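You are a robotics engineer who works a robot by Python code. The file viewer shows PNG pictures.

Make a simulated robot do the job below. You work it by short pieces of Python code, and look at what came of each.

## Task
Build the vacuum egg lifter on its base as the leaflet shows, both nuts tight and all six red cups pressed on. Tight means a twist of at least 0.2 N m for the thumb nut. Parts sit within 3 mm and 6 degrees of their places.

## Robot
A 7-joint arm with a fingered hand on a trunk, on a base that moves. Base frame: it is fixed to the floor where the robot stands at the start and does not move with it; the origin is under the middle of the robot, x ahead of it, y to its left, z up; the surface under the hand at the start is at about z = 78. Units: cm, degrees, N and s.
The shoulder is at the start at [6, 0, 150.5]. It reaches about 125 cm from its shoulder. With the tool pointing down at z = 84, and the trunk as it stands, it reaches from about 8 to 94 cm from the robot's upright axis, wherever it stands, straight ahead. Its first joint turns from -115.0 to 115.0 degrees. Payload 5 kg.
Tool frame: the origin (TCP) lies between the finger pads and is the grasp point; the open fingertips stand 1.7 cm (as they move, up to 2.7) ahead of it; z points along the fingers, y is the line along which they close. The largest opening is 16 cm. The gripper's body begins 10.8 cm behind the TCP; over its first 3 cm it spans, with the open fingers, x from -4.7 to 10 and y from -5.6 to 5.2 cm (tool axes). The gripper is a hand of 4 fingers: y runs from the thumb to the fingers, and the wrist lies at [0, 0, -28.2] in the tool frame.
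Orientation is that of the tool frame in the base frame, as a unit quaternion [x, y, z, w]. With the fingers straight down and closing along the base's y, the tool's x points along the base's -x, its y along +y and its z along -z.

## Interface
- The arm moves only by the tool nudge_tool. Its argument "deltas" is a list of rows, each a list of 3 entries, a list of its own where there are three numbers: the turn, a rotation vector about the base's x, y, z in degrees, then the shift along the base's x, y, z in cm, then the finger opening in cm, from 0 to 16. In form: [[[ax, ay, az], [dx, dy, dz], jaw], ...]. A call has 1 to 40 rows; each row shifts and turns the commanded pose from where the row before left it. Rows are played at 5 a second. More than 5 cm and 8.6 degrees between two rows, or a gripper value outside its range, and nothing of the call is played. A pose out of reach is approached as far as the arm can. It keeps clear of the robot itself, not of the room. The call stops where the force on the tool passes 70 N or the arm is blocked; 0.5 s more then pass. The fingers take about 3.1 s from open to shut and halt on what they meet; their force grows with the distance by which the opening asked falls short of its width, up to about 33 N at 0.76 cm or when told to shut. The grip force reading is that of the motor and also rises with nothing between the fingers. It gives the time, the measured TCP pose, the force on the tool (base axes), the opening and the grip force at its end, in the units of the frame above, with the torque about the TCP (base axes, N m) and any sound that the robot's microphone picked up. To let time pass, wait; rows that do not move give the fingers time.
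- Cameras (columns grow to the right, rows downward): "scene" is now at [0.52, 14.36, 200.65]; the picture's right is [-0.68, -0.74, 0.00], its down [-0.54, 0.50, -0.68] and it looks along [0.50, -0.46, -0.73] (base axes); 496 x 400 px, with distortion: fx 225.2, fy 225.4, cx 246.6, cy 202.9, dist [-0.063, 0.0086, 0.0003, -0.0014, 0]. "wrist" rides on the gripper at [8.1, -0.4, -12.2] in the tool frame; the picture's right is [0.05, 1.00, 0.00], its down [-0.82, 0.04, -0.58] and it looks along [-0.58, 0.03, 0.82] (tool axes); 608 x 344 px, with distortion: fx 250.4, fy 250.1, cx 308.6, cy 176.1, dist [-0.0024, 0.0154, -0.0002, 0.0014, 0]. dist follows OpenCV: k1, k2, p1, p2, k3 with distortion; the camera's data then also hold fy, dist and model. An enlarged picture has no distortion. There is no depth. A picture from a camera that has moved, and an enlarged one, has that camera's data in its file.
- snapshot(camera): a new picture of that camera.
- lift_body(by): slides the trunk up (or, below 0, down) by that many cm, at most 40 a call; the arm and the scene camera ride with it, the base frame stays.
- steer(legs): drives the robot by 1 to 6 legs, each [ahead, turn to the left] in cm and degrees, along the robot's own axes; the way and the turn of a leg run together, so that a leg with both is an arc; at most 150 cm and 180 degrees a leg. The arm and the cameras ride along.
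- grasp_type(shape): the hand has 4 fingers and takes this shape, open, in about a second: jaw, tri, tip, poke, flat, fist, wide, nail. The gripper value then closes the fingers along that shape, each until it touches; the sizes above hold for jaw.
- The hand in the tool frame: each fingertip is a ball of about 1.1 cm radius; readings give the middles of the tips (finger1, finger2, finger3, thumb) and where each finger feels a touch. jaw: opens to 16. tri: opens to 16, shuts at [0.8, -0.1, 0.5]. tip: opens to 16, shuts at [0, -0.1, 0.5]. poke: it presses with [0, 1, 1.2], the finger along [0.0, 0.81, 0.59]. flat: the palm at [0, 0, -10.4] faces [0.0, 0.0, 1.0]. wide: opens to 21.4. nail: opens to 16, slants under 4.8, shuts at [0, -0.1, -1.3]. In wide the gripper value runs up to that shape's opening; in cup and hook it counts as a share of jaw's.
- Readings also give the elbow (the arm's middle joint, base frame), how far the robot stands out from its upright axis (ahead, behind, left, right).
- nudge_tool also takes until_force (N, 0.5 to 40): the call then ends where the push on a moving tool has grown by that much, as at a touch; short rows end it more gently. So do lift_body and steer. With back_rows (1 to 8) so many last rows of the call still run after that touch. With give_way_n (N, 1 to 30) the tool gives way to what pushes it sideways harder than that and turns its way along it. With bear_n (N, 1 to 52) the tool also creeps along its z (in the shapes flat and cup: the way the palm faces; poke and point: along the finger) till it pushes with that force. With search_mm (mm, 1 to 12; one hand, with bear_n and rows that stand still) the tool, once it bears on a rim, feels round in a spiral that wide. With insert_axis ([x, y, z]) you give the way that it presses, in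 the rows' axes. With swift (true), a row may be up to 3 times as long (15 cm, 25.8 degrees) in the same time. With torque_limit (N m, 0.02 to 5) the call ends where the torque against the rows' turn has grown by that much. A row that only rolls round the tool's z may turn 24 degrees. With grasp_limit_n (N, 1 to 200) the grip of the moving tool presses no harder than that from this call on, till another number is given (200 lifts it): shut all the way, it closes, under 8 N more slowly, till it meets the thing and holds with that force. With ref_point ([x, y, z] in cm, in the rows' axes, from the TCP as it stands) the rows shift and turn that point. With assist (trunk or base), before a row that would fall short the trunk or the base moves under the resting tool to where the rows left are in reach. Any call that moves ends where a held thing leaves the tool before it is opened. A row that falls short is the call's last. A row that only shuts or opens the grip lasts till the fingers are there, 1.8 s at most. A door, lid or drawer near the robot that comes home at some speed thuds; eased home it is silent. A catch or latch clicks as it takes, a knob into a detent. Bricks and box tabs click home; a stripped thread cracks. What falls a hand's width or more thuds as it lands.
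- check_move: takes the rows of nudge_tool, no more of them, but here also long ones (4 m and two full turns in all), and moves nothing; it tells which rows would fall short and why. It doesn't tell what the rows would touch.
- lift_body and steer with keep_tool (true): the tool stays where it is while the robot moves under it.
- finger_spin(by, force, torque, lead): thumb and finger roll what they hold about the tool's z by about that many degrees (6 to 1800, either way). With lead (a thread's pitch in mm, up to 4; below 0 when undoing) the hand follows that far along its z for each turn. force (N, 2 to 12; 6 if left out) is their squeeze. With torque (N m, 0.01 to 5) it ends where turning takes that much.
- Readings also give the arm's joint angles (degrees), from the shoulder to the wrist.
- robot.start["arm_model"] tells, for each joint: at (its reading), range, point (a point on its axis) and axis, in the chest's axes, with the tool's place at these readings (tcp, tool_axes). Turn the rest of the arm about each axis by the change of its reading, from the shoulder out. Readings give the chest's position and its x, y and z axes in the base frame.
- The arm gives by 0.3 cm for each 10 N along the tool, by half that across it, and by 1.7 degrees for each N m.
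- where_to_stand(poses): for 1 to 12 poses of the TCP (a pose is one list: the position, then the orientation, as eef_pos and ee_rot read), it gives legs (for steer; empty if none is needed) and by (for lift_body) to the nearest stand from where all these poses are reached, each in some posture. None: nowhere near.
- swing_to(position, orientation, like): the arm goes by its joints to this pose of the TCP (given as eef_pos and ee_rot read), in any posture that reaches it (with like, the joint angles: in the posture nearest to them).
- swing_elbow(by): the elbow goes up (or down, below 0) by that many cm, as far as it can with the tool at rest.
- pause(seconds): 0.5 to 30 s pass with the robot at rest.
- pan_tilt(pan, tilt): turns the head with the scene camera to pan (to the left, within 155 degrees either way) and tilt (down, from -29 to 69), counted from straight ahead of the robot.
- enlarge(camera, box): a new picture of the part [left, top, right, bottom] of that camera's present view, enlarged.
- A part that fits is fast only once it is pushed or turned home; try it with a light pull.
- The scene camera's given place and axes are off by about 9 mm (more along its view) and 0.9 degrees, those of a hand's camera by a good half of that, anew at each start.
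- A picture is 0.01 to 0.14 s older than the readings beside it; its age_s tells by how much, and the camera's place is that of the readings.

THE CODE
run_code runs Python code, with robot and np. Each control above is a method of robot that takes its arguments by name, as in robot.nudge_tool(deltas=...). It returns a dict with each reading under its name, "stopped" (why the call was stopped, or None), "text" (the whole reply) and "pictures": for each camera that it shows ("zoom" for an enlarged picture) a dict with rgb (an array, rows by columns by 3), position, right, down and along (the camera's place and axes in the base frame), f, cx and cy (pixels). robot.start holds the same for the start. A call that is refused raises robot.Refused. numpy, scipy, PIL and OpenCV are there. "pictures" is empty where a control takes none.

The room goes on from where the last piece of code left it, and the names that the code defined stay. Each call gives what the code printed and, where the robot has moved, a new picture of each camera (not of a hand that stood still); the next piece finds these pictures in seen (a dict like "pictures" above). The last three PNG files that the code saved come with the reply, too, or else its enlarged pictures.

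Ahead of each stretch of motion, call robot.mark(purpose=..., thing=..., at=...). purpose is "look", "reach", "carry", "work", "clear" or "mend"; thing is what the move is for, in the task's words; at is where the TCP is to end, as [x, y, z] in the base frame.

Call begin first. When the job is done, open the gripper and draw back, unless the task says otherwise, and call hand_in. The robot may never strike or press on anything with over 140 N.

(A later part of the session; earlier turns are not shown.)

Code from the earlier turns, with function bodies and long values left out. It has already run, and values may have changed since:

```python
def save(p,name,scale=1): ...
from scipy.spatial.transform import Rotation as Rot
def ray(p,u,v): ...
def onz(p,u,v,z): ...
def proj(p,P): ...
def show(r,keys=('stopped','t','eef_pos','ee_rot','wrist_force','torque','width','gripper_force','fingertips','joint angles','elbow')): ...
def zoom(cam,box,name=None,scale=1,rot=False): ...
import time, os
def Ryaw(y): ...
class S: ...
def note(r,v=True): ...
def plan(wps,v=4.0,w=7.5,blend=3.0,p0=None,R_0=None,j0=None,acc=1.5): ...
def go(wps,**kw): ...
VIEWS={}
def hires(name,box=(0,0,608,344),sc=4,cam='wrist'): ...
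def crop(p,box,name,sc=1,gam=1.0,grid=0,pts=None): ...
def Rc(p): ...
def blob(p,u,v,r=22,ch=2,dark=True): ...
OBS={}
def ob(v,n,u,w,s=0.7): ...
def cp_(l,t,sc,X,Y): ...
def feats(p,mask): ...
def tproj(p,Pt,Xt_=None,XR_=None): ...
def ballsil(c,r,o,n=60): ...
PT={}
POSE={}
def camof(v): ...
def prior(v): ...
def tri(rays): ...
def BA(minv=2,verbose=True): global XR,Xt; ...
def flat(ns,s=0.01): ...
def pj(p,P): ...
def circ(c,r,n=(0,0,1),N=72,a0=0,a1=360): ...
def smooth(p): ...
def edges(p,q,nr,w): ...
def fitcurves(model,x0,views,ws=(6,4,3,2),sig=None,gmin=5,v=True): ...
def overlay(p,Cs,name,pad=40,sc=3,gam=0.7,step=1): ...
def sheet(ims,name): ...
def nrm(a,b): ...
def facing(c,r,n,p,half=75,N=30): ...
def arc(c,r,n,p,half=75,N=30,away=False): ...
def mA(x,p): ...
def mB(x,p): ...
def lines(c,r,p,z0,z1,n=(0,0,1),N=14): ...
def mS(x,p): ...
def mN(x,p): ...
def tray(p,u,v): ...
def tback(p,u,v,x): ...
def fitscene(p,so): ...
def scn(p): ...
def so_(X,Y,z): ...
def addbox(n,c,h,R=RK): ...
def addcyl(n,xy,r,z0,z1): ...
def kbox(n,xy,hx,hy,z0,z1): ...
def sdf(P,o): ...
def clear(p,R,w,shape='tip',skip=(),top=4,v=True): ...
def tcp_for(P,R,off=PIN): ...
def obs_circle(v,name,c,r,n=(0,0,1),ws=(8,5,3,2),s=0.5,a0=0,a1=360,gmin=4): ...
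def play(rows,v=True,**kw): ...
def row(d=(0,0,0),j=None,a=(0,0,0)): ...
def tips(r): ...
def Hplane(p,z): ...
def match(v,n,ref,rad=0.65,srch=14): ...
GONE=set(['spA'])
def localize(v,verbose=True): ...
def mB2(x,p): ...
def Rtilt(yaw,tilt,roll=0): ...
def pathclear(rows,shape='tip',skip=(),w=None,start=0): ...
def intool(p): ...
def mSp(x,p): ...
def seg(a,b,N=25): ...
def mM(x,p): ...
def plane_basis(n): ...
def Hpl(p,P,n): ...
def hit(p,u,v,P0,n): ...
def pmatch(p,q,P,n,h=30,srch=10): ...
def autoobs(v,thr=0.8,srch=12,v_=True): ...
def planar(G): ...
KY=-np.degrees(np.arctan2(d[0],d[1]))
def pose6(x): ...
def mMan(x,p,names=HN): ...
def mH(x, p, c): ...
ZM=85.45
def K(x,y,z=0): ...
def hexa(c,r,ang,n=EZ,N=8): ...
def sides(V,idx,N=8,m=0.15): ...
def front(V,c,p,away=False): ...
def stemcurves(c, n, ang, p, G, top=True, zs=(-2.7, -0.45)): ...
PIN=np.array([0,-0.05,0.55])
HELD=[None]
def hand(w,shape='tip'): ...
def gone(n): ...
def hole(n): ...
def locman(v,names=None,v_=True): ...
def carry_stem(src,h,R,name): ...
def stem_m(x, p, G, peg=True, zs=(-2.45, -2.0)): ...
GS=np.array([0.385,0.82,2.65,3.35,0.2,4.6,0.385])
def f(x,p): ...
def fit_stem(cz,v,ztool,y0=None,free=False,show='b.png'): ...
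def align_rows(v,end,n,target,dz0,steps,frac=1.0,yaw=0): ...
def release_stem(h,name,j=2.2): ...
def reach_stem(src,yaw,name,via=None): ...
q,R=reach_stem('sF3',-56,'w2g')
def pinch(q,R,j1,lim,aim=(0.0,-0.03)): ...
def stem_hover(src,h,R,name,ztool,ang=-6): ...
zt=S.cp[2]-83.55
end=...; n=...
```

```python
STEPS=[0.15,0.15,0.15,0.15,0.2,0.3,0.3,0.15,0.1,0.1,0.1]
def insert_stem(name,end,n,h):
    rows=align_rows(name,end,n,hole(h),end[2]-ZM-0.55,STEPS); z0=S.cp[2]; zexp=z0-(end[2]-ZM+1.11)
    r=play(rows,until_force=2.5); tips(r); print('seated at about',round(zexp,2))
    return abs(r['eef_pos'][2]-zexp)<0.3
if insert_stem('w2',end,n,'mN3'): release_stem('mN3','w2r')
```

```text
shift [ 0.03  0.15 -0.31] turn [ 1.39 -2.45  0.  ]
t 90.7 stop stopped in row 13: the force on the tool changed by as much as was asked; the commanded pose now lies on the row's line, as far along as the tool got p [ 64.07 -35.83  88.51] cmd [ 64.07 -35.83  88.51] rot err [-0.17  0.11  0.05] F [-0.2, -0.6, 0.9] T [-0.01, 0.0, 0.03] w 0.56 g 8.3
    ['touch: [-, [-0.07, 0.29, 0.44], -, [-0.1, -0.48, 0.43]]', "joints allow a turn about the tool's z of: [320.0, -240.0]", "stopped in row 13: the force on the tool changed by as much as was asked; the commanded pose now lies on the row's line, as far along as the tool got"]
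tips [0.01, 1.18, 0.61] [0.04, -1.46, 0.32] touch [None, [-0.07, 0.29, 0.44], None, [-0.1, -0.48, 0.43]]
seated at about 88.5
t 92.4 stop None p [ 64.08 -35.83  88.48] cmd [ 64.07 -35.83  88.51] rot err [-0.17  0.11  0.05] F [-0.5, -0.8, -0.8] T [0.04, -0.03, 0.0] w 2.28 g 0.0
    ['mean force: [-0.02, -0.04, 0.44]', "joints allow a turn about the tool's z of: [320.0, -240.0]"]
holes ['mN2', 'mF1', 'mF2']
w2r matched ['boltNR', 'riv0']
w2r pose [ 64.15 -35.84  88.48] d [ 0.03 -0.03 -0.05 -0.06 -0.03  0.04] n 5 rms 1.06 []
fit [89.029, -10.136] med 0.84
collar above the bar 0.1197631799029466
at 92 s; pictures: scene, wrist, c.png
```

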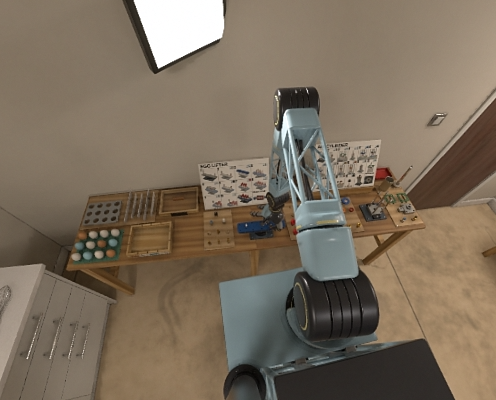

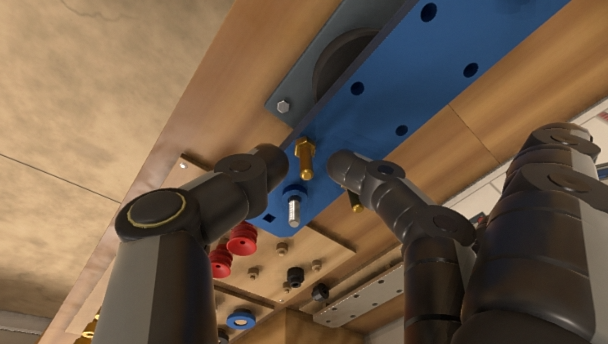

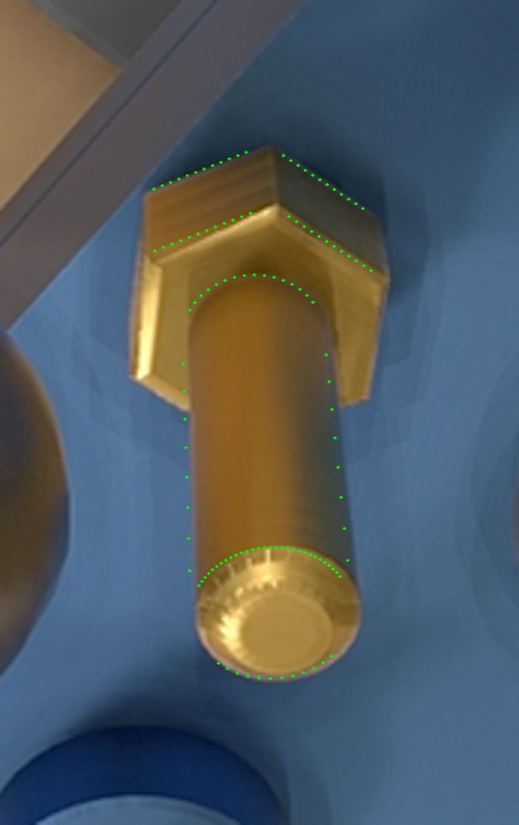

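```python
def Rup(yaw,roll=-3.0): return Ryaw(yaw)*Rot.from_euler('x',roll,degrees=True)
q,R=reach_stem('sF2',-37,'w3g')
```

```text
path clearance [(0.53, 1, ('th', 'SmN3')), (0.66, 15, ('th', 'sF2')), (0.73, 16, ('f2', 'sF2')), (0.97, 1, ('f2', 'SmN3')), (1.41, 1, ('f2', 'SmF3'))]
t 96.2 stop None p [69.49 -5.79 83.06] cmd [69.41 -5.91 83.15] rot err [-0.07  0.15 -0.09] F [0.5, 0.5, 0.4] T [0.01, 0.0, 0.0] w 2.2 g 0.0
    ["joints allow a turn about the tool's z of: [260.0, -200.0]"]
tips [-0.01, 2.16, 0.63] [-0.02, -2.35, 0.37] touch None
w3g matched ['boltNL', 'L18', 'L24', 'L28', 'L31', 'L34', 'L37', 'rivL', 'hF1', 'hN0']
w3g pose [69.39 -5.84 83.04] d [-0.07  0.01 -0.09  0.01 -0.08  0.03] n 10 rms 0.98 [('boltNL', np.float64(2.3))]
fit [69.372, -5.923, -30.389] med 0.42
stem in tool [-0.04 -0.08  0.44] known [69.38 -5.95]
at 96 s; pictures: scene, wrist, c.png
```

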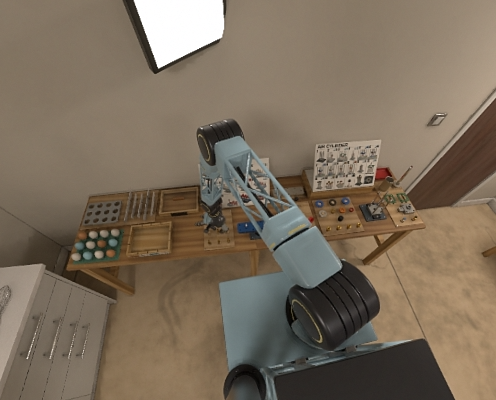

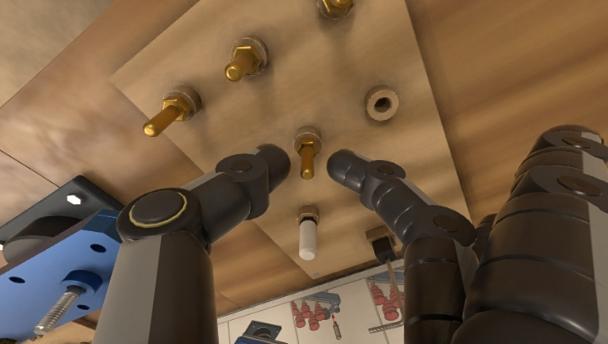

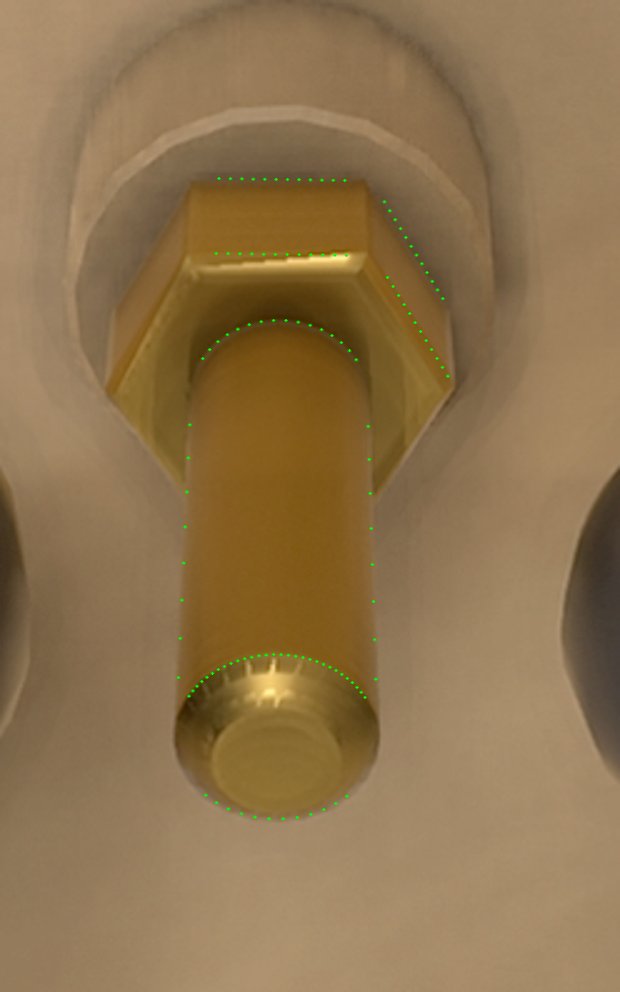

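```python
zt=S.cp[2]-83.55+0.03
if pinch(q,R,1.4,8): end,n=stem_hover('sF2','mN2',Rup(-97),'w3',zt,-29)
```

```text
t 98.3 stop None p [69.32 -5.82 83.12] cmd [69.39 -5.9  83.04] rot err [ 0.04  0.11 -0.09] F [0.6, 1.1, -0.9] T [0.0, 0.0, 0.0] w 0.48 g 7.7
    ['touch: [-, [0.0, 0.43, 0.6], -, [0.02, -0.39, 0.44]]', "joints allow a turn about the tool's z of: [260.0, -200.0]"]
tips [0.02, 1.14, 0.63] [0.01, -1.41, 0.4] touch [None, [0.0, 0.43, 0.6], None, [0.02, -0.39, 0.44]]
path clearance [(0.71, 17, ('held', 'mani')), (1.84, 10, ('held', 'stL')), (2.33, 2, ('f3h', 'fit')), (2.42, 2, ('held', 'lboard')), (3.22, 2, ('held', 'table'))]
t 102.3 stop None p [ 64.19 -31.04  90.66] cmd [ 64.32 -30.96  90.5 ] rot err [ 0.03  0.08 -0.06] F [-0.1, 0.4, -0.7] T [0.0, 0.05, 0.01] w 0.48 g 7.6
    ['touch: [-, [0.03, 0.39, 0.47], -, [0.02, -0.4, 0.44]]', "joints allow a turn about the tool's z of: [270.0, -290.0]"]
tips [0.02, 1.14, 0.63] [0.01, -1.41, 0.4] touch [None, [0.03, 0.39, 0.47], None, [0.02, -0.4, 0.44]]
holes ['mN1', 'mF1', 'mF2']
w3 pose [ 64.26 -31.09  90.62] d [ 0.01 -0.01 -0.08 -0.    0.01 -0.  ] n 3 rms 0.15 []
score 23.5 y [ 64.28 -31.18   0.58   0.76 -35.09] top in tool [-0.08  0.05 -0.47] axis in tool [-0.01  0.06 -1.  ] end [ 64.22 -31.13  86.52]
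to hole [ 0.08  0.17 -1.07]
at 102 s; pictures: scene, wrist, b.png
```

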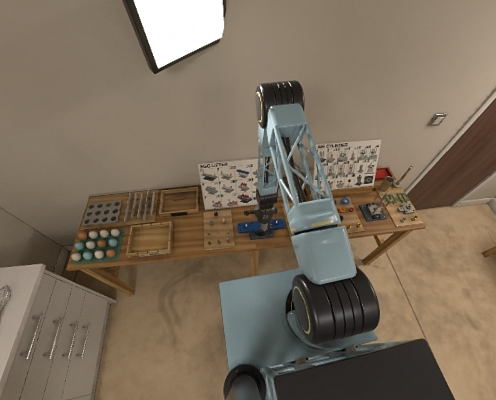

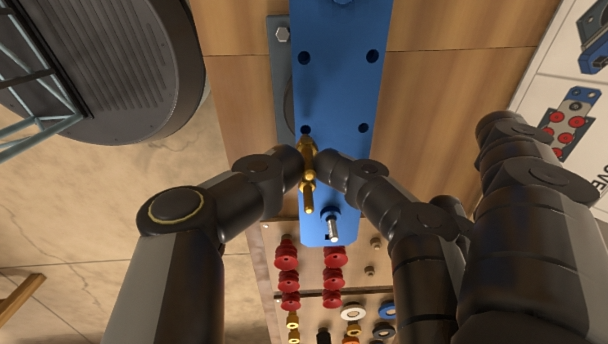

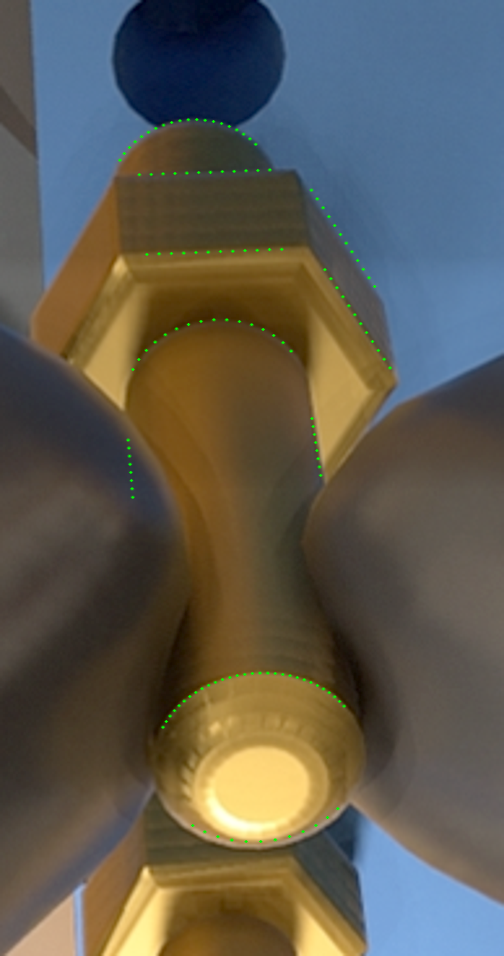

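```python
if insert_stem('w3',end,n,'mN2'):
    release_stem('mN2','w3r'); os.replace('c.png','a.png')
    q,R=reach_stem('sN3',-53,'w4g')
```

```text
shift [ 0.03  0.21 -0.52] turn [-0.58 -0.76  0.  ]
t 105.8 stop stopped in row 13: the force on the tool changed by as much as was asked; the commanded pose now lies on the row's line, as far along as the tool got p [ 64.27 -30.83  88.48] cmd [ 64.27 -30.83  88.48] rot err [-0.01 -0.02 -0.16] F [-0.2, -0.3, 1.1] T [-0.01, 0.02, 0.0] w 0.49 g 7.9
    ['touch: [-, [-0.01, 0.39, 0.5], -, [-0.01, -0.38, 0.42]]', "joints allow a turn about the tool's z of: [270.0, -290.0]", "stopped in row 13: the force on the tool changed by as much as was asked; the commanded pose now lies on the row's line, as far along as the tool got"]
tips [0.02, 1.14, 0.63] [0.01, -1.41, 0.4] touch [None, [-0.01, 0.39, 0.5], None, [-0.01, -0.38, 0.42]]
seated at about 88.44
t 107.2 stop None p [ 64.27 -30.83  88.45] cmd [ 64.27 -30.83  88.48] rot err [-0.01 -0.02 -0.16] F [0.0, 0.0, 0.0] T [-0.02, -0.01, -0.01] w 2.21 g 0.0
    ['mean force: [-0.16, -0.14, 0.75]', "joints allow a turn about the tool's z of: [270.0, -290.0]"]
holes ['mN1', 'mF1', 'mF2']
w3r matched ['riv0']
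w3r pose [ 64.31 -30.85  88.4 ] d [-0.02  0.02 -0.1  -0.09  0.02  0.06] n 4 rms 0.56 []
fit [88.974, -31.076] med 0.32
collar above the bar 0.06546469430361412
path clearance [(0.66, 15, ('th', 'sN3')), (0.69, 1, ('th', 'SmN2')), (0.73, 16, ('f2', 'sN3')), (0.81, 1, ('f2', 'SmN2')), (2.02, 1, ('th', 'SmN2x'))]
t 111.2 stop None p [63.23  0.01 83.03] cmd [63.2  -0.07 83.15] rot err [-0.1  -0.21 -0.08] F [0.5, 0.4, 0.3] T [0.0, 0.01, 0.0] w 2.19 g 0.0
    ["joints allow a turn about the tool's z of: [240.0, -230.0]"]
tips [-0.01, 2.1, 0.6] [0.04, -2.28, 0.41] touch None
w4g matched ['L28', 'L34', 'rivL']
w4g pose [63.24 -0.07 83.07] d [ 0.   -0.01 -0.    0.    0.01 -0.01] n 3 rms 0.32 []
fit [63.222, -0.123, -11.184] med 0.51
stem in tool [-0.03 -0.05  0.47] known [63.16 -0.1 ]
at 111 s; pictures: scene, wrist, a.png, c.png
```

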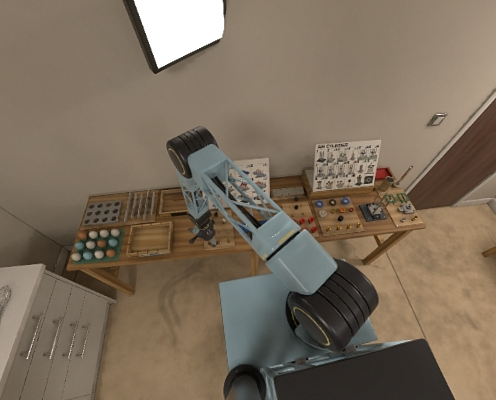

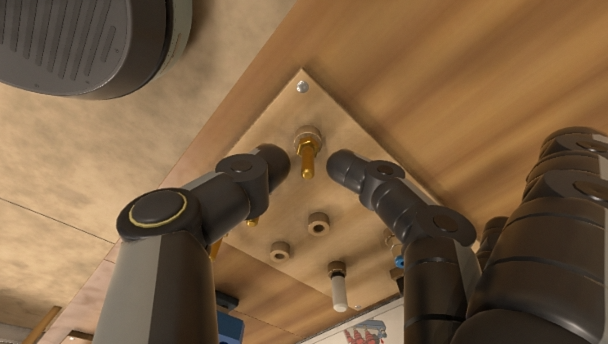

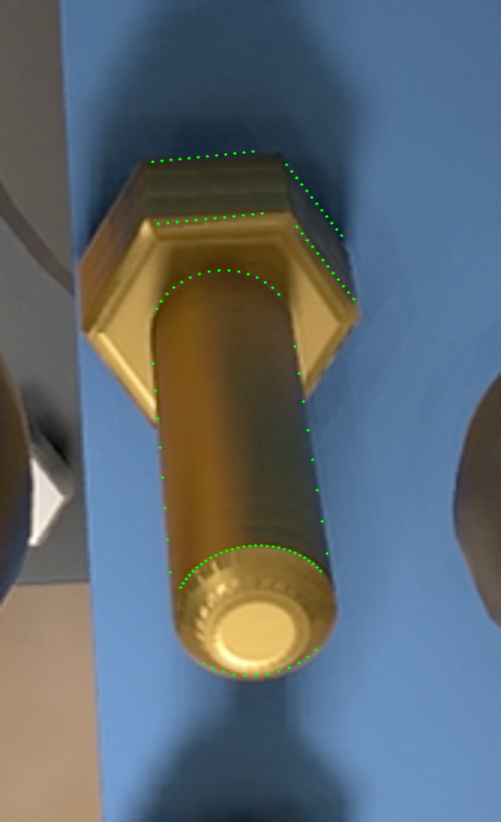

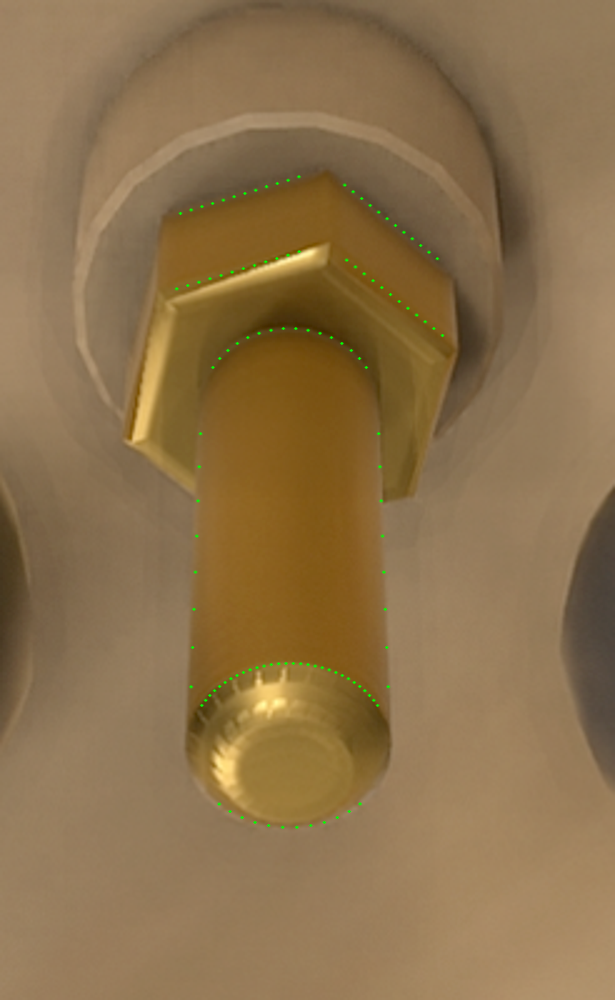

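```python
zt=S.cp[2]-83.55+0.02
if pinch(q,R,1.4,8): end,n=stem_hover('sN3','mF2',Rup(-52),'w4',zt,-12)
```

```text
t 113.3 stop None p [63.24  0.01 83.02] cmd [63.24 -0.1  83.07] rot err [-0.1  -0.21 -0.08] F [0.7, 0.2, 0.0] T [-0.02, -0.03, -0.05] w 0.5 g 8.2
    ['touch: [-, [0.05, 0.41, 0.51], -, [-0.03, -0.4, 0.37]]', "joints allow a turn about the tool's z of: [240.0, -230.0]"]
tips [0.05, 1.18, 0.61] [0.0, -1.49, 0.42] touch [None, [0.05, 0.41, 0.51], None, [-0.03, -0.4, 0.37]]
path clearance [(0.71, 18, ('held', 'mani')), (1.78, 12, ('held', 'stL')), (1.98, 18, ('th', 'SmN2')), (2.37, 2, ('held', 'lboard')), (2.7, 18, ('th', 'SmF3'))]
t 117.5 stop None p [ 68.6  -31.09  90.74] cmd [ 68.71 -31.19  90.5 ] rot err [-0.23 -0.08 -0.11] F [0.5, 0.2, -0.2] T [0.0, 0.01, -0.04] w 0.51 g 7.9
    ['touch: [-, [-0.01, 0.45, 0.42], -, [0.0, -0.39, 0.38]]', "joints allow a turn about the tool's z of: [290.0, -210.0]"]
tips [0.05, 1.18, 0.61] [0.0, -1.49, 0.42] touch [None, [-0.01, 0.45, 0.42], None, [0.0, -0.39, 0.38]]
holes ['mN1', 'mF1']
w4 pose [ 68.63 -31.1   90.61] d [-0.05  0.03 -0.02  0.    0.   -0.  ] n 2 rms 0.09 []
score 22.5 y [ 68.7  -31.15  -0.6    1.01 -15.69] top in tool [-0.08  0.04 -0.46] axis in tool [-0.01  0.07 -1.  ] end [ 68.62 -31.2   86.5 ]
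to hole [ 0.08  0.   -1.05]
at 118 s; pictures: scene, wrist, b.png
```

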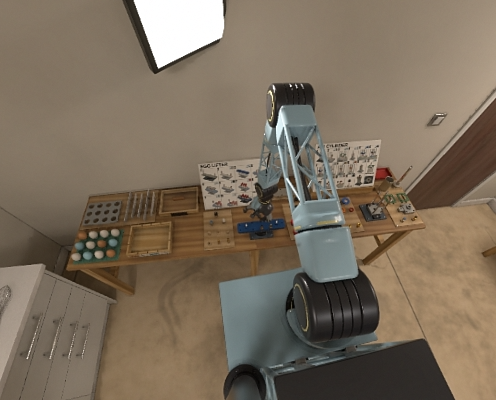

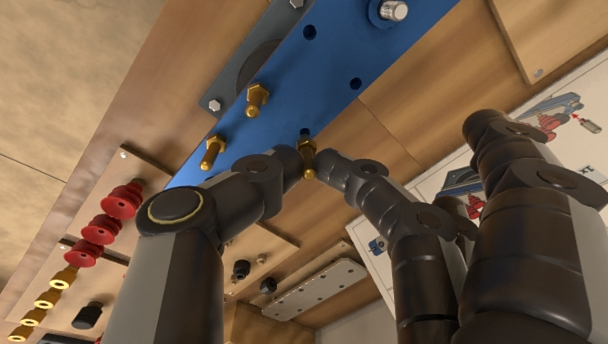

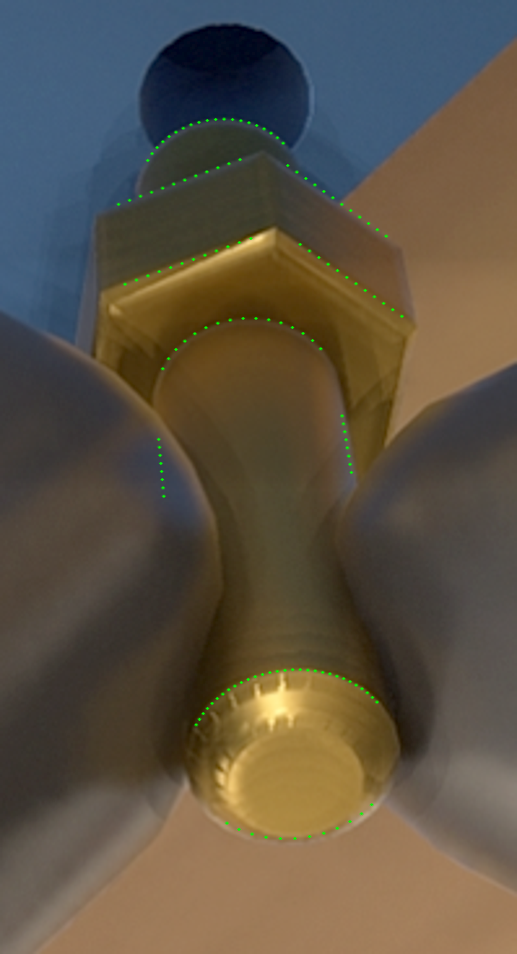

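```python
def refine_hole(name,h,zt,ang):
    c=camof(name); P=hole(h); d=c['position']-P; a=np.degrees(np.arctan2(d[1],d[0]))
    obs_circle(name,'h'+h[1:],P,0.414,ws=(5,3,2),s=0.3,a0=a-95,a1=a+95); localize(name)
    POSE[name+'z']=POSE[name]; R=POSE[name][1]; nn=R.apply([0,0.06,-1]); top=POSE[name][0]+R.apply([-0.05,0.02,zt])
    end,n,y=fit_stem(camof(name+'z'),name,zt,y0=[*top[:2],-np.degrees(nn[1]),np.degrees(nn[0]),ang]); print('to hole',hole(h)-end); return end,n
end,n=refine_hole('w4','mF2',zt,-15)
if np.linalg.norm((hole('mF2')-end)[:2])<0.2 and insert_stem('w4',end,n,'mF2'):
    release_stem('mF2','w4r'); os.replace('c.png','a.png')
    q,R=reach_stem('sN2',-48,'w5g')
```

```text
w4 pose [ 68.64 -31.1   90.6 ] d [-0.04  0.03 -0.03  0.    0.   -0.  ] n 3 rms 0.1 []
score 22.5 y [ 68.7  -31.15  -0.6    1.01 -15.68] top in tool [-0.08  0.04 -0.46] axis in tool [-0.01  0.07 -1.  ] end [ 68.62 -31.2   86.49]
to hole [ 0.07  0.   -1.04]
shift [ 0.   -0.04 -0.49] turn [ 0.6  -1.01  0.  ]
t 120.8 stop stopped in row 13: the force on the tool changed by as much as was asked; the commanded pose now lies on the row's line, as far along as the tool got p [ 68.75 -31.26  88.5 ] cmd [ 68.75 -31.26  88.5 ] rot err [-0.21 -0.14 -0.12] F [0.7, -0.3, 1.3] T [0.0, -0.01, 0.01] w 0.48 g 8.4
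    ['touch: [-, [0.0, 0.29, 0.54], -, [0.01, -0.58, 0.48]]', "joints allow a turn about the tool's z of: [310.0, -230.0]", "stopped in row 13: the force on the tool changed by as much as was asked; the commanded pose now lies on the row's line, as far along as the tool got"]
tips [0.06, 1.07, 0.59] [0.0, -1.49, 0.42] touch [None, [0.0, 0.29, 0.54], None, [0.01, -0.58, 0.48]]
seated at about 88.45
t 122.4 stop None p [ 68.76 -31.26  88.46] cmd [ 68.75 -31.26  88.5 ] rot err [-0.21 -0.14 -0.12] F [-0.2, 0.2, -0.8] T [0.0, 0.01, 0.0] w 2.14 g 0.1
    ['mean force: [0.11, 0.16, 0.66]', "joints allow a turn about the tool's z of: [310.0, -230.0]"]
holes ['mN1', 'mF1']
w4r matched ['boltNR', 'L19', 'L35', 'L37']
w4r pose [ 68.71 -31.18  88.41] d [-0.08  0.04 -0.08  0.04 -0.06  0.07] n 6 rms 0.34 []
fit [89.024, -14.637] med 0.46
collar above the bar 0.11562146285068309
path clearance [(0.65, 1, ('th', 'SmF2')), (0.66, 15, ('th', 'sN2')), (0.73, 14, ('f2', 'sN2')), (0.83, 1, ('f2', 'SmF2')), (1.41, 1, ('th', 'SmN2'))]
t 126.1 stop None p [62.81 -5.61 83.41] cmd [62.89 -5.58 83.15] rot err [-0.05 -0.1  -0.26] F [0.8, 0.6, 0.6] T [-0.03, 0.0, -0.02] w 2.15 g 0.1
    ["joints allow a turn about the tool's z of: [260.0, -230.0]"]
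tips [0.06, 2.12, 0.54] [-0.05, -2.33, 0.4] touch None
w5g matched ['L18', 'L34', 'riv0', 'hF0']
w5g pose [62.95 -5.7  83.13] d [ 0.03 -0.12 -0.15 -0.04 -0.07  0.15] n 4 rms 0.92 []
fit [62.869, -5.65, -21.807] med 0.59
stem in tool [ 0.09 -0.03  0.53] known [62.85 -5.61]
at 126 s; pictures: scene, wrist, b.png, a.png, c.png
```

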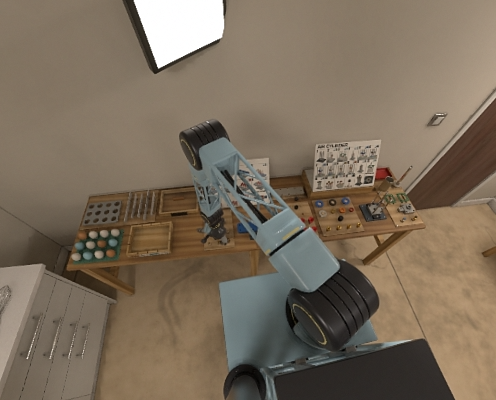

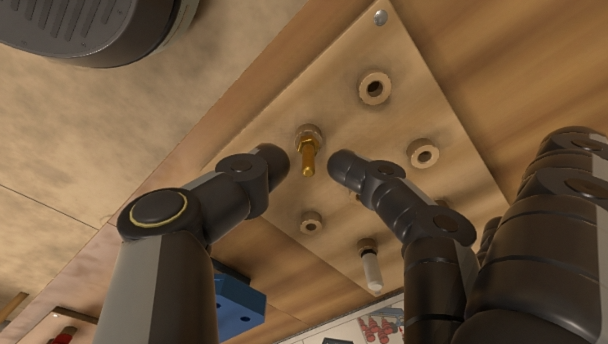

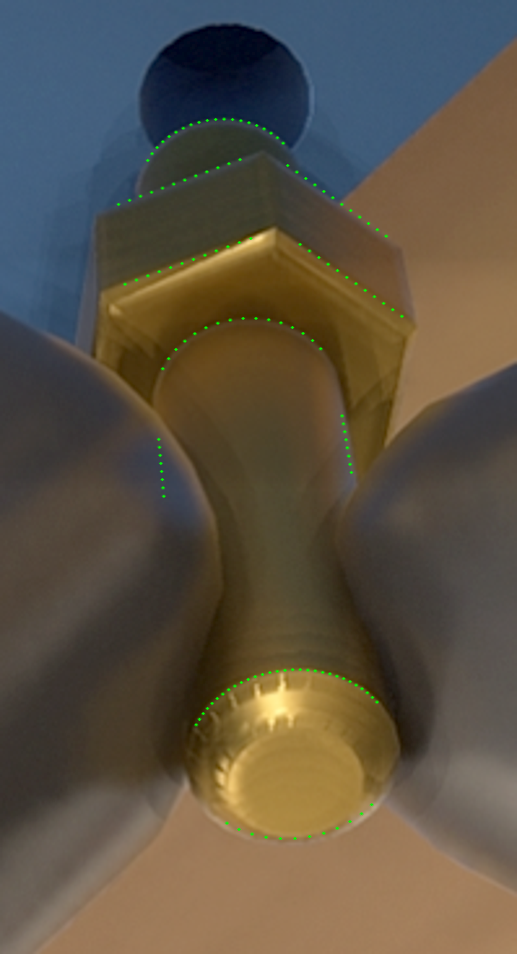

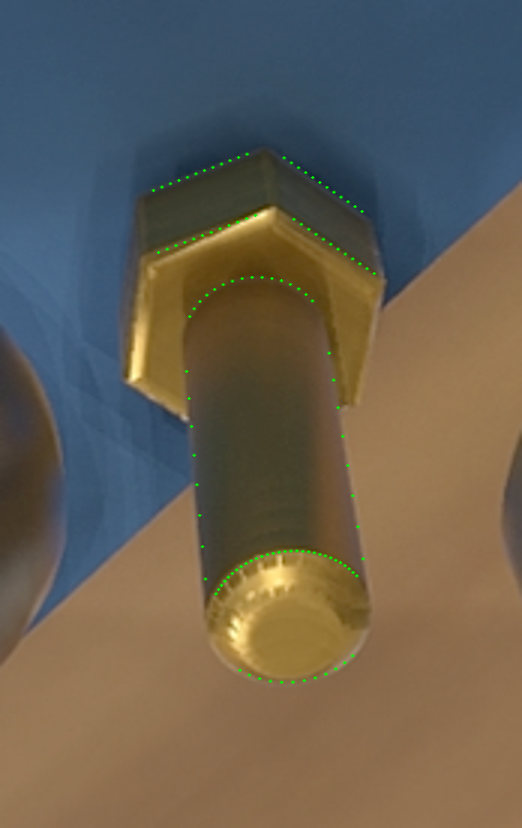

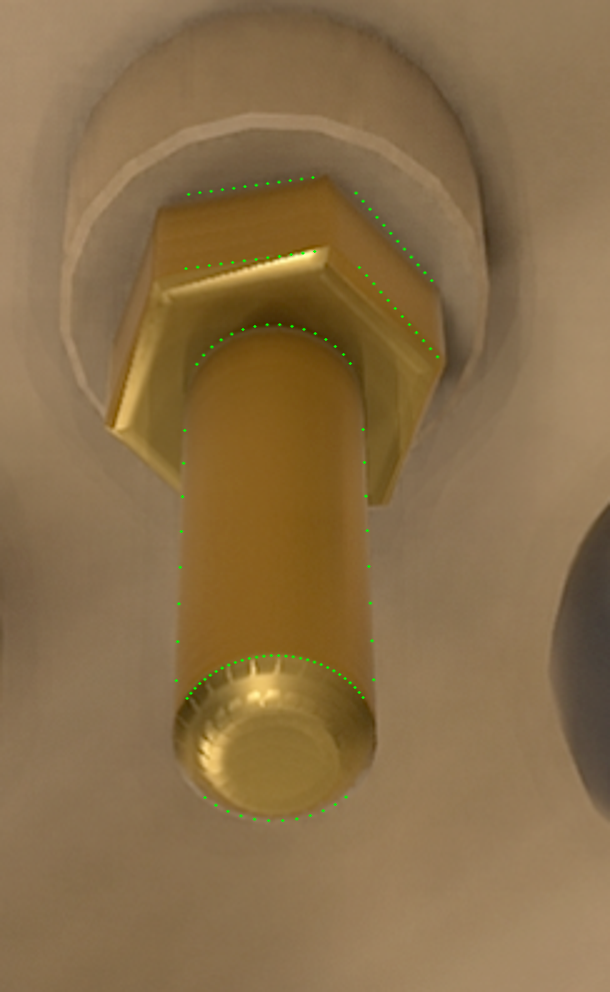

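```python
zt=83.17-83.55+0.02
if pinch(q,R,1.4,8,aim=(0.02,-0.03)):
    end,n=stem_hover('sN2','mN1',Rup(-108,-3.3),'w5',zt,-18)
    end,n=refine_hole('w5','mN1',zt,-20)
```

```text
t 128.0 stop None p [62.75 -5.46 83.16] cmd [62.9  -5.64 83.13] rot err [-0.05 -0.1  -0.26] F [0.9, 1.0, 0.7] T [0.04, 0.0, 0.03] w 0.56 g 8.2
    ['touch: [-, [-0.02, 0.38, 0.63], -, [-0.06, -0.42, 0.4]]', "joints allow a turn about the tool's z of: [260.0, -230.0]"]
tips [0.03, 1.18, 0.58] [0.0, -1.51, 0.42] touch [None, [-0.02, 0.38, 0.63], None, [-0.06, -0.42, 0.4]]
path clearance [(0.72, 17, ('held', 'mani')), (2.5, 2, ('held', 'lboard')), (2.66, 12, ('held', 'stL')), (2.89, 17, ('f3h', 'SmF2')), (2.96, 17, ('held', 'bossL'))]
t 132.1 stop None p [ 64.66 -25.92  90.63] cmd [ 64.6  -25.97  90.5 ] rot err [-0.    0.26 -0.23] F [-0.1, 0.3, 0.1] T [-0.01, 0.02, -0.01] w 0.55 g 7.7
    ['touch: [-, [0.05, 0.4, 0.55], -, [-0.05, -0.43, 0.47]]', "joints allow a turn about the tool's z of: [260.0, -300.0]"]
tips [0.03, 1.18, 0.58] [0.0, -1.51, 0.42] touch [None, [0.05, 0.4, 0.55], None, [-0.05, -0.43, 0.47]]
holes ['mF1', 'mN0']
w5 pose [ 64.61 -25.91  90.52] d [-0.08  0.04 -0.05  0.01  0.01  0.04] n 2 rms 0.19 []
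score 24.0 y [ 64.56 -25.99   0.15  -0.87 -20.48] top in tool [-0.09 -0.01 -0.36] axis in tool [-0.01  0.04 -1.  ] end [ 64.63 -25.97  86.31]
to hole [-0.05  0.01 -0.86]
w5 pose [ 64.61 -25.91  90.52] d [-0.08  0.03 -0.06  0.01  0.01  0.04] n 3 rms 0.18 []
score 24.0 y [ 64.56 -25.99   0.15  -0.87 -20.49] top in tool [-0.09 -0.01 -0.36] axis in tool [-0.01  0.04 -1.  ] end [ 64.63 -25.97  86.3 ]
to hole [-0.05  0.01 -0.85]
at 132 s; pictures: scene, wrist, b.png
```

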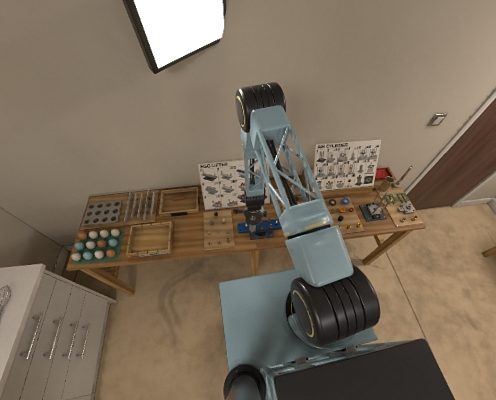

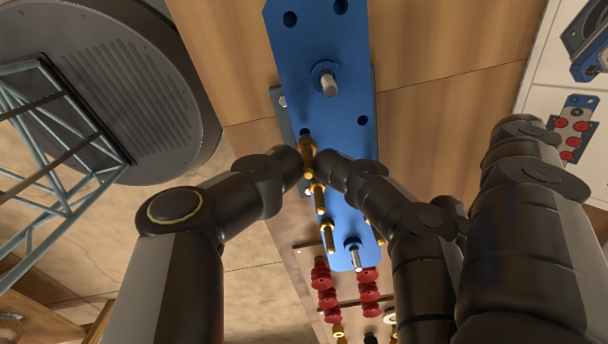

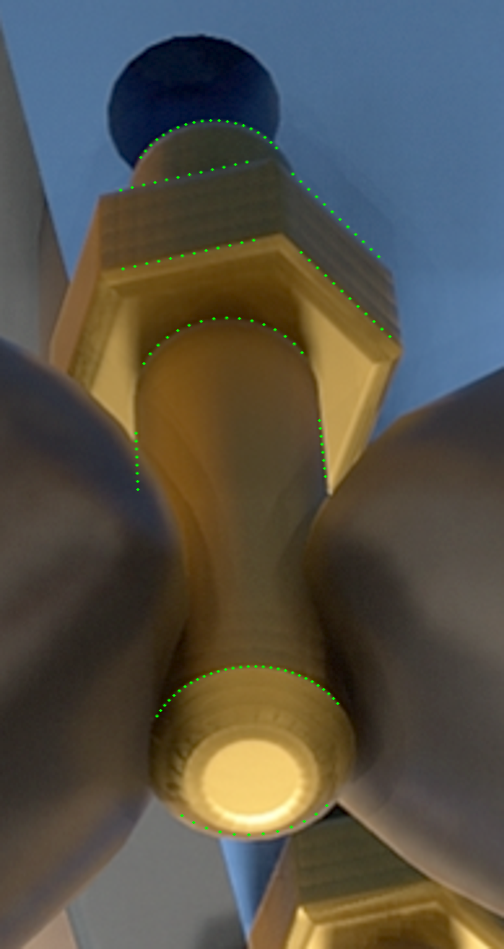

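```python
if insert_stem('w5',end,n,'mN1'):
    release_stem('mN1','w5r'); os.replace('c.png','a.png')
    q,R=reach_stem('sN1',-52,'w6g')
```

```text
shift [ 0.01  0.02 -0.3 ] turn [-0.15  0.87  0.  ]
t 135.3 stop stopped in row 13: the force on the tool changed by as much as was asked; the commanded pose now lies on the row's line, as far along as the tool got p [ 64.42 -25.89  88.73] cmd [ 64.42 -25.89  88.73] rot err [ 0.13 -0.19 -0.24] F [1.4, 0.5, 0.1] T [0.01, -0.02, -0.01] w 0.55 g 8.0
    ['touch: [-, [-0.08, 0.44, 0.58], -, [0.02, -0.42, 0.37]]', "joints allow a turn about the tool's z of: [260.0, -300.0]", "stopped in row 13: the force on the tool changed by as much as was asked; the commanded pose now lies on the row's line, as far along as the tool got"]
tips [0.03, 1.18, 0.58] [0.0, -1.51, 0.42] touch [None, [-0.08, 0.44, 0.58], None, [0.02, -0.42, 0.37]]
seated at about 88.55
t 137.0 stop None p [ 64.42 -25.89  88.73] cmd [ 64.42 -25.89  88.73] rot err [ 0.29 -0.22 -0.24] F [0.2, 0.2, 0.3] T [0.0, -0.03, 0.0] w 2.25 g 0.0
    ['mean force: [0.05, 0.0, 0.17]', "joints allow a turn about the tool's z of: [260.0, -300.0]"]
holes ['mF1', 'mN0']
w5r matched []
w5r pose [ 64.58 -25.86  88.6 ] d [ 0.08  0.02 -0.08  0.    0.   -0.01] n 2 rms 0.13 []
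fit [88.976, -19.904] med 0.51
collar above the bar 0.0667898217238303
path clearance [(0.67, 15, ('th', 'sN1')), (0.72, 16, ('f2', 'sN1')), (0.75, 1, ('th', 'SmN1')), (0.79, 1, ('f2', 'SmN1')), (2.22, 1, ('th', 'SmN1x'))]
t 140.8 stop None p [ 62.39 -10.91  83.12] cmd [ 62.58 -11.03  83.15] rot err [-0.05  0.15 -0.36] F [0.6, -0.9, 1.0] T [-0.01, 0.0, 0.01] w 2.25 g 0.0
    ["joints allow a turn about the tool's z of: [350.0, -320.0]"]
tips [0.01, 2.19, 0.55] [-0.03, -2.32, 0.44] touch None
w6g matched ['L31', 'L37', 'riv0', 'hN0', 'hF0']
w6g pose [ 62.52 -11.13  83.02] d [-0.01 -0.17 -0.12 -0.12 -0.16  0.1 ] n 5 rms 0.79 []
fit [62.594, -11.124, -16.27] med 0.61
stem in tool [-0.04  0.06  0.42] known [ 62.55 -11.07]
at 141 s; pictures: scene, wrist, a.png, c.png
```

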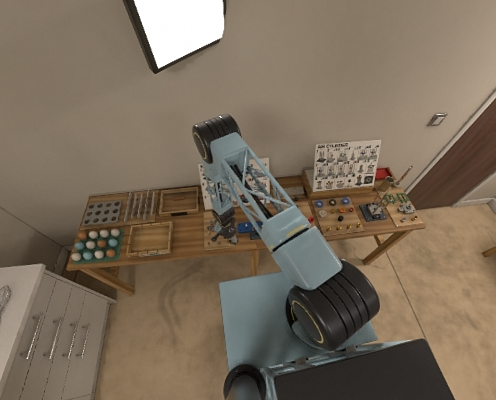

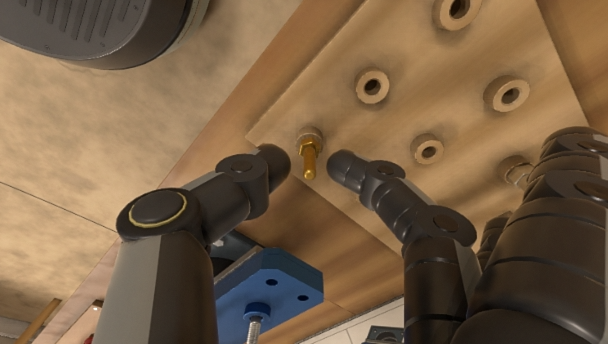

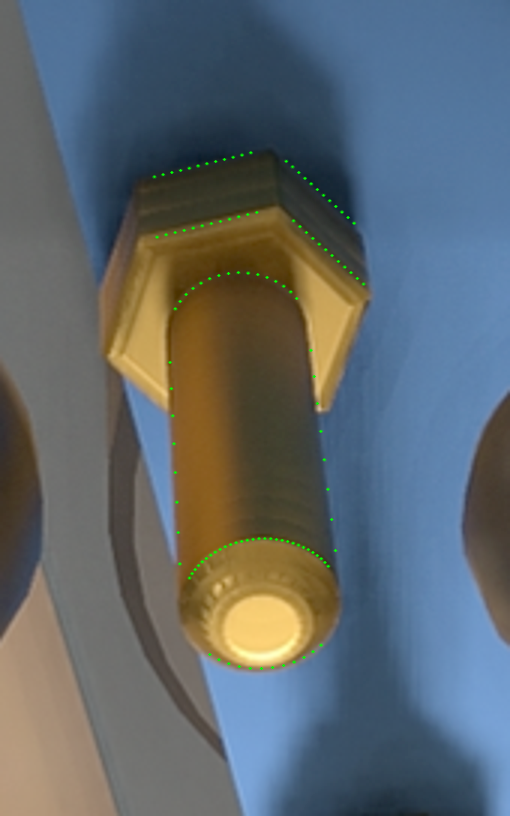

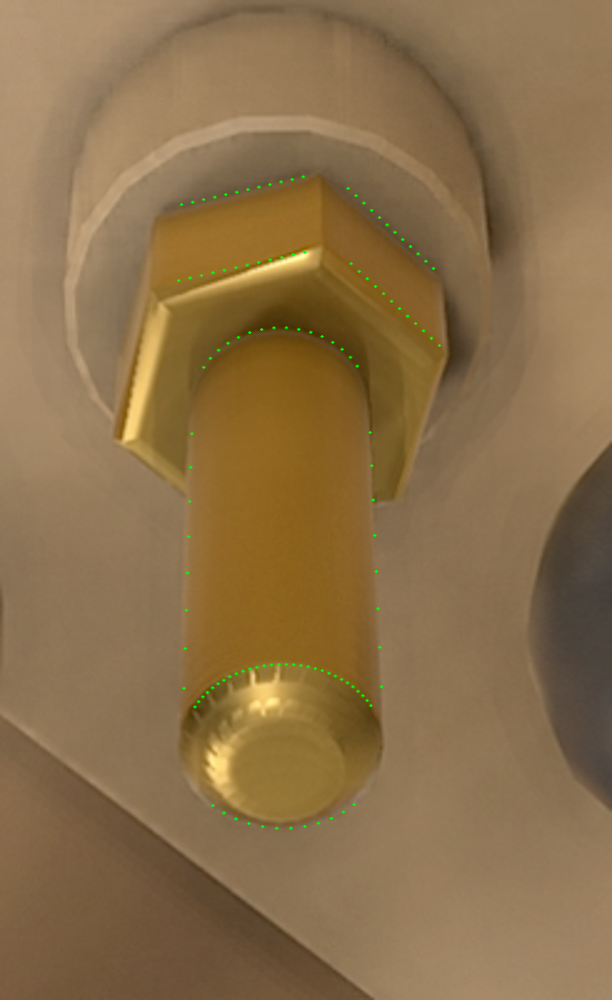

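```python
zt=83.08-83.55+0.02
if pinch(q,R,1.4,8,aim=(0.0,-0.03)):
    end,n=stem_hover('sN1','mF1',Rup(-52,-3.2),'w6',zt,-14)
    end,n=refine_hole('w6','mF1',zt,-14)
```

```text
t 142.7 stop None p [ 62.59 -10.93  83.18] cmd [ 62.62 -11.1   83.02] rot err [-0.   -0.   -0.36] F [0.5, 0.6, 0.4] T [0.0, 0.01, -0.02] w 0.54 g 7.9
    ['touch: [-, [0.03, 0.32, 0.65], -, [0.01, -0.45, 0.49]]', "joints allow a turn about the tool's z of: [350.0, -320.0]"]
tips [0.01, 1.04, 0.63] [-0.03, -1.5, 0.39] touch [None, [0.03, 0.32, 0.65], None, [0.01, -0.45, 0.49]]
path clearance [(0.72, 13, ('held', 'mani')), (1.79, 8, ('held', 'stL')), (1.98, 13, ('th', 'SmN1')), (2.42, 2, ('held', 'lboard')), (2.69, 13, ('th', 'SmF2'))]
t 146.0 stop None p [ 69.06 -25.95  90.64] cmd [ 68.99 -26.2   90.5 ] rot err [-0.15 -0.02 -0.21] F [0.3, 0.2, -0.3] T [-0.02, 0.0, -0.04] w 0.54 g 7.8
    ['touch: [-, [-0.1, 0.3, 0.57], -, [0.05, -0.44, 0.35]]', "joints allow a turn about the tool's z of: [280.0, -210.0]"]
tips [0.01, 1.04, 0.63] [-0.03, -1.5, 0.39] touch [None, [-0.1, 0.3, 0.57], None, [0.05, -0.44, 0.35]]
holes ['mF0']
w6 pose [ 69.02 -26.02  90.51] d [-0.09 -0.1  -0.03 -0.01  0.01  0.01] n 1 rms 0.1 []
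score 22.3 y [ 69.01 -26.13   0.76  -0.69 -13.52] top in tool [-0.08 -0.04 -0.45] axis in tool [-0.01  0.04 -1.  ] end [ 69.07 -26.07  86.39]
to hole [-0.1  -0.14 -0.94]
w6 pose [ 69.03 -26.02  90.5 ] d [-0.08 -0.09 -0.04 -0.02  0.01  0.04] n 2 rms 0.22 []
score 22.3 y [ 69.03 -26.13   0.75  -0.69 -13.54] top in tool [-0.08 -0.04 -0.45] axis in tool [-0.01  0.04 -1.  ] end [ 69.08 -26.07  86.38]
to hole [-0.11 -0.14 -0.93]
at 146 s; pictures: scene, wrist, b.png
```

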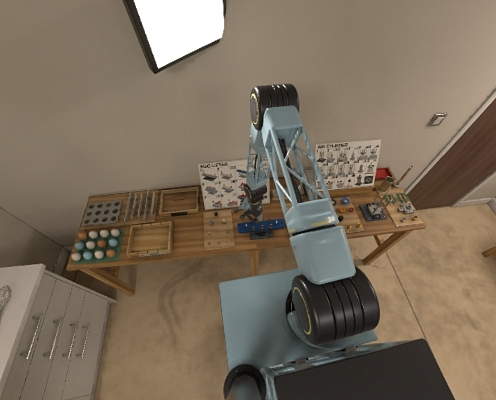

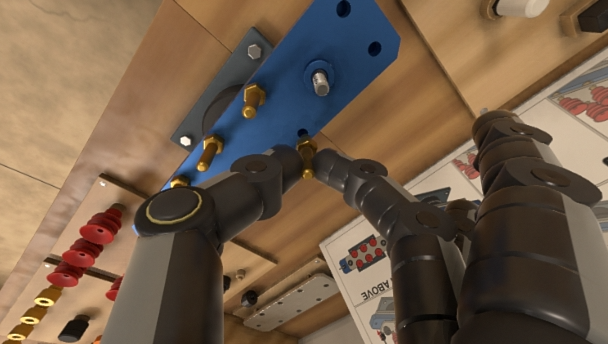

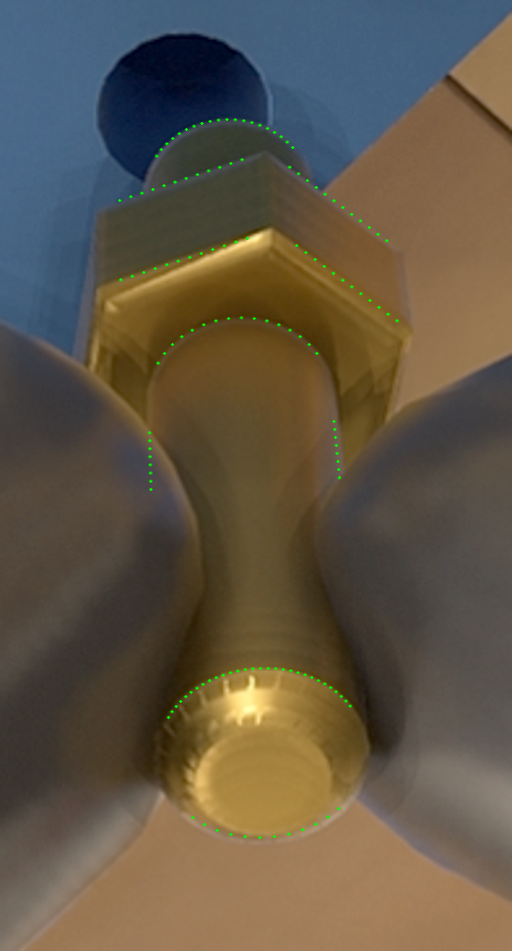

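```python
if insert_stem('w6',end,n,'mF1'):
    release_stem('mF1','w6r')
crop(VIEWS['v2'],(920,720,1640,1040),'a.png',2,gam=0.7,grid=50)
crop(VIEWS['v3'],(880,1040,1700,1376),'b.png',1.8,gam=0.7,grid=50)
```

```text
shift [-0.06 -0.09 -0.38] turn [-0.75  0.69  0.  ]
t 148.8 stop None p [ 68.89 -26.07  88.55] cmd [ 68.97 -26.11  88.27] rot err [ 0.14 -0.11 -0.11] F [-0.4, 0.0, 2.0] T [0.01, 0.02, 0.02] w 0.54 g 8.5
    ['touch: [-, [0.08, 0.3, 0.58], -, [0.04, -0.43, 0.43]]', "joints allow a turn about the tool's z of: [280.0, -210.0]"]
tips [0.01, 1.04, 0.63] [0.0, -1.47, 0.29] touch [None, [0.08, 0.3, 0.58], None, [0.04, -0.43, 0.43]]
seated at about 88.46
t 150.4 stop None p [ 68.88 -26.06  88.52] cmd [ 68.97 -26.11  88.27] rot err [ 0.14 -0.11 -0.11] F [0.0, 0.5, -0.7] T [0.02, 0.0, 0.0] w 2.28 g 0.1
    ['mean force: [0.05, -0.18, 0.48]', "joints allow a turn about the tool's z of: [280.0, -210.0]"]
holes ['mF0']
w6r matched ['boltNR', 'boltNL', 'L24', 'L34']
w6r pose [ 68.94 -26.1   88.43] d [-0.03 -0.04  0.03  0.12 -0.06  0.03] n 5 rms 0.52 []
fit [89.002, -12.687] med 0.31
collar above the bar 0.09326898164999875
at 150 s; pictures: scene, wrist, c.png, a.png, b.png
```

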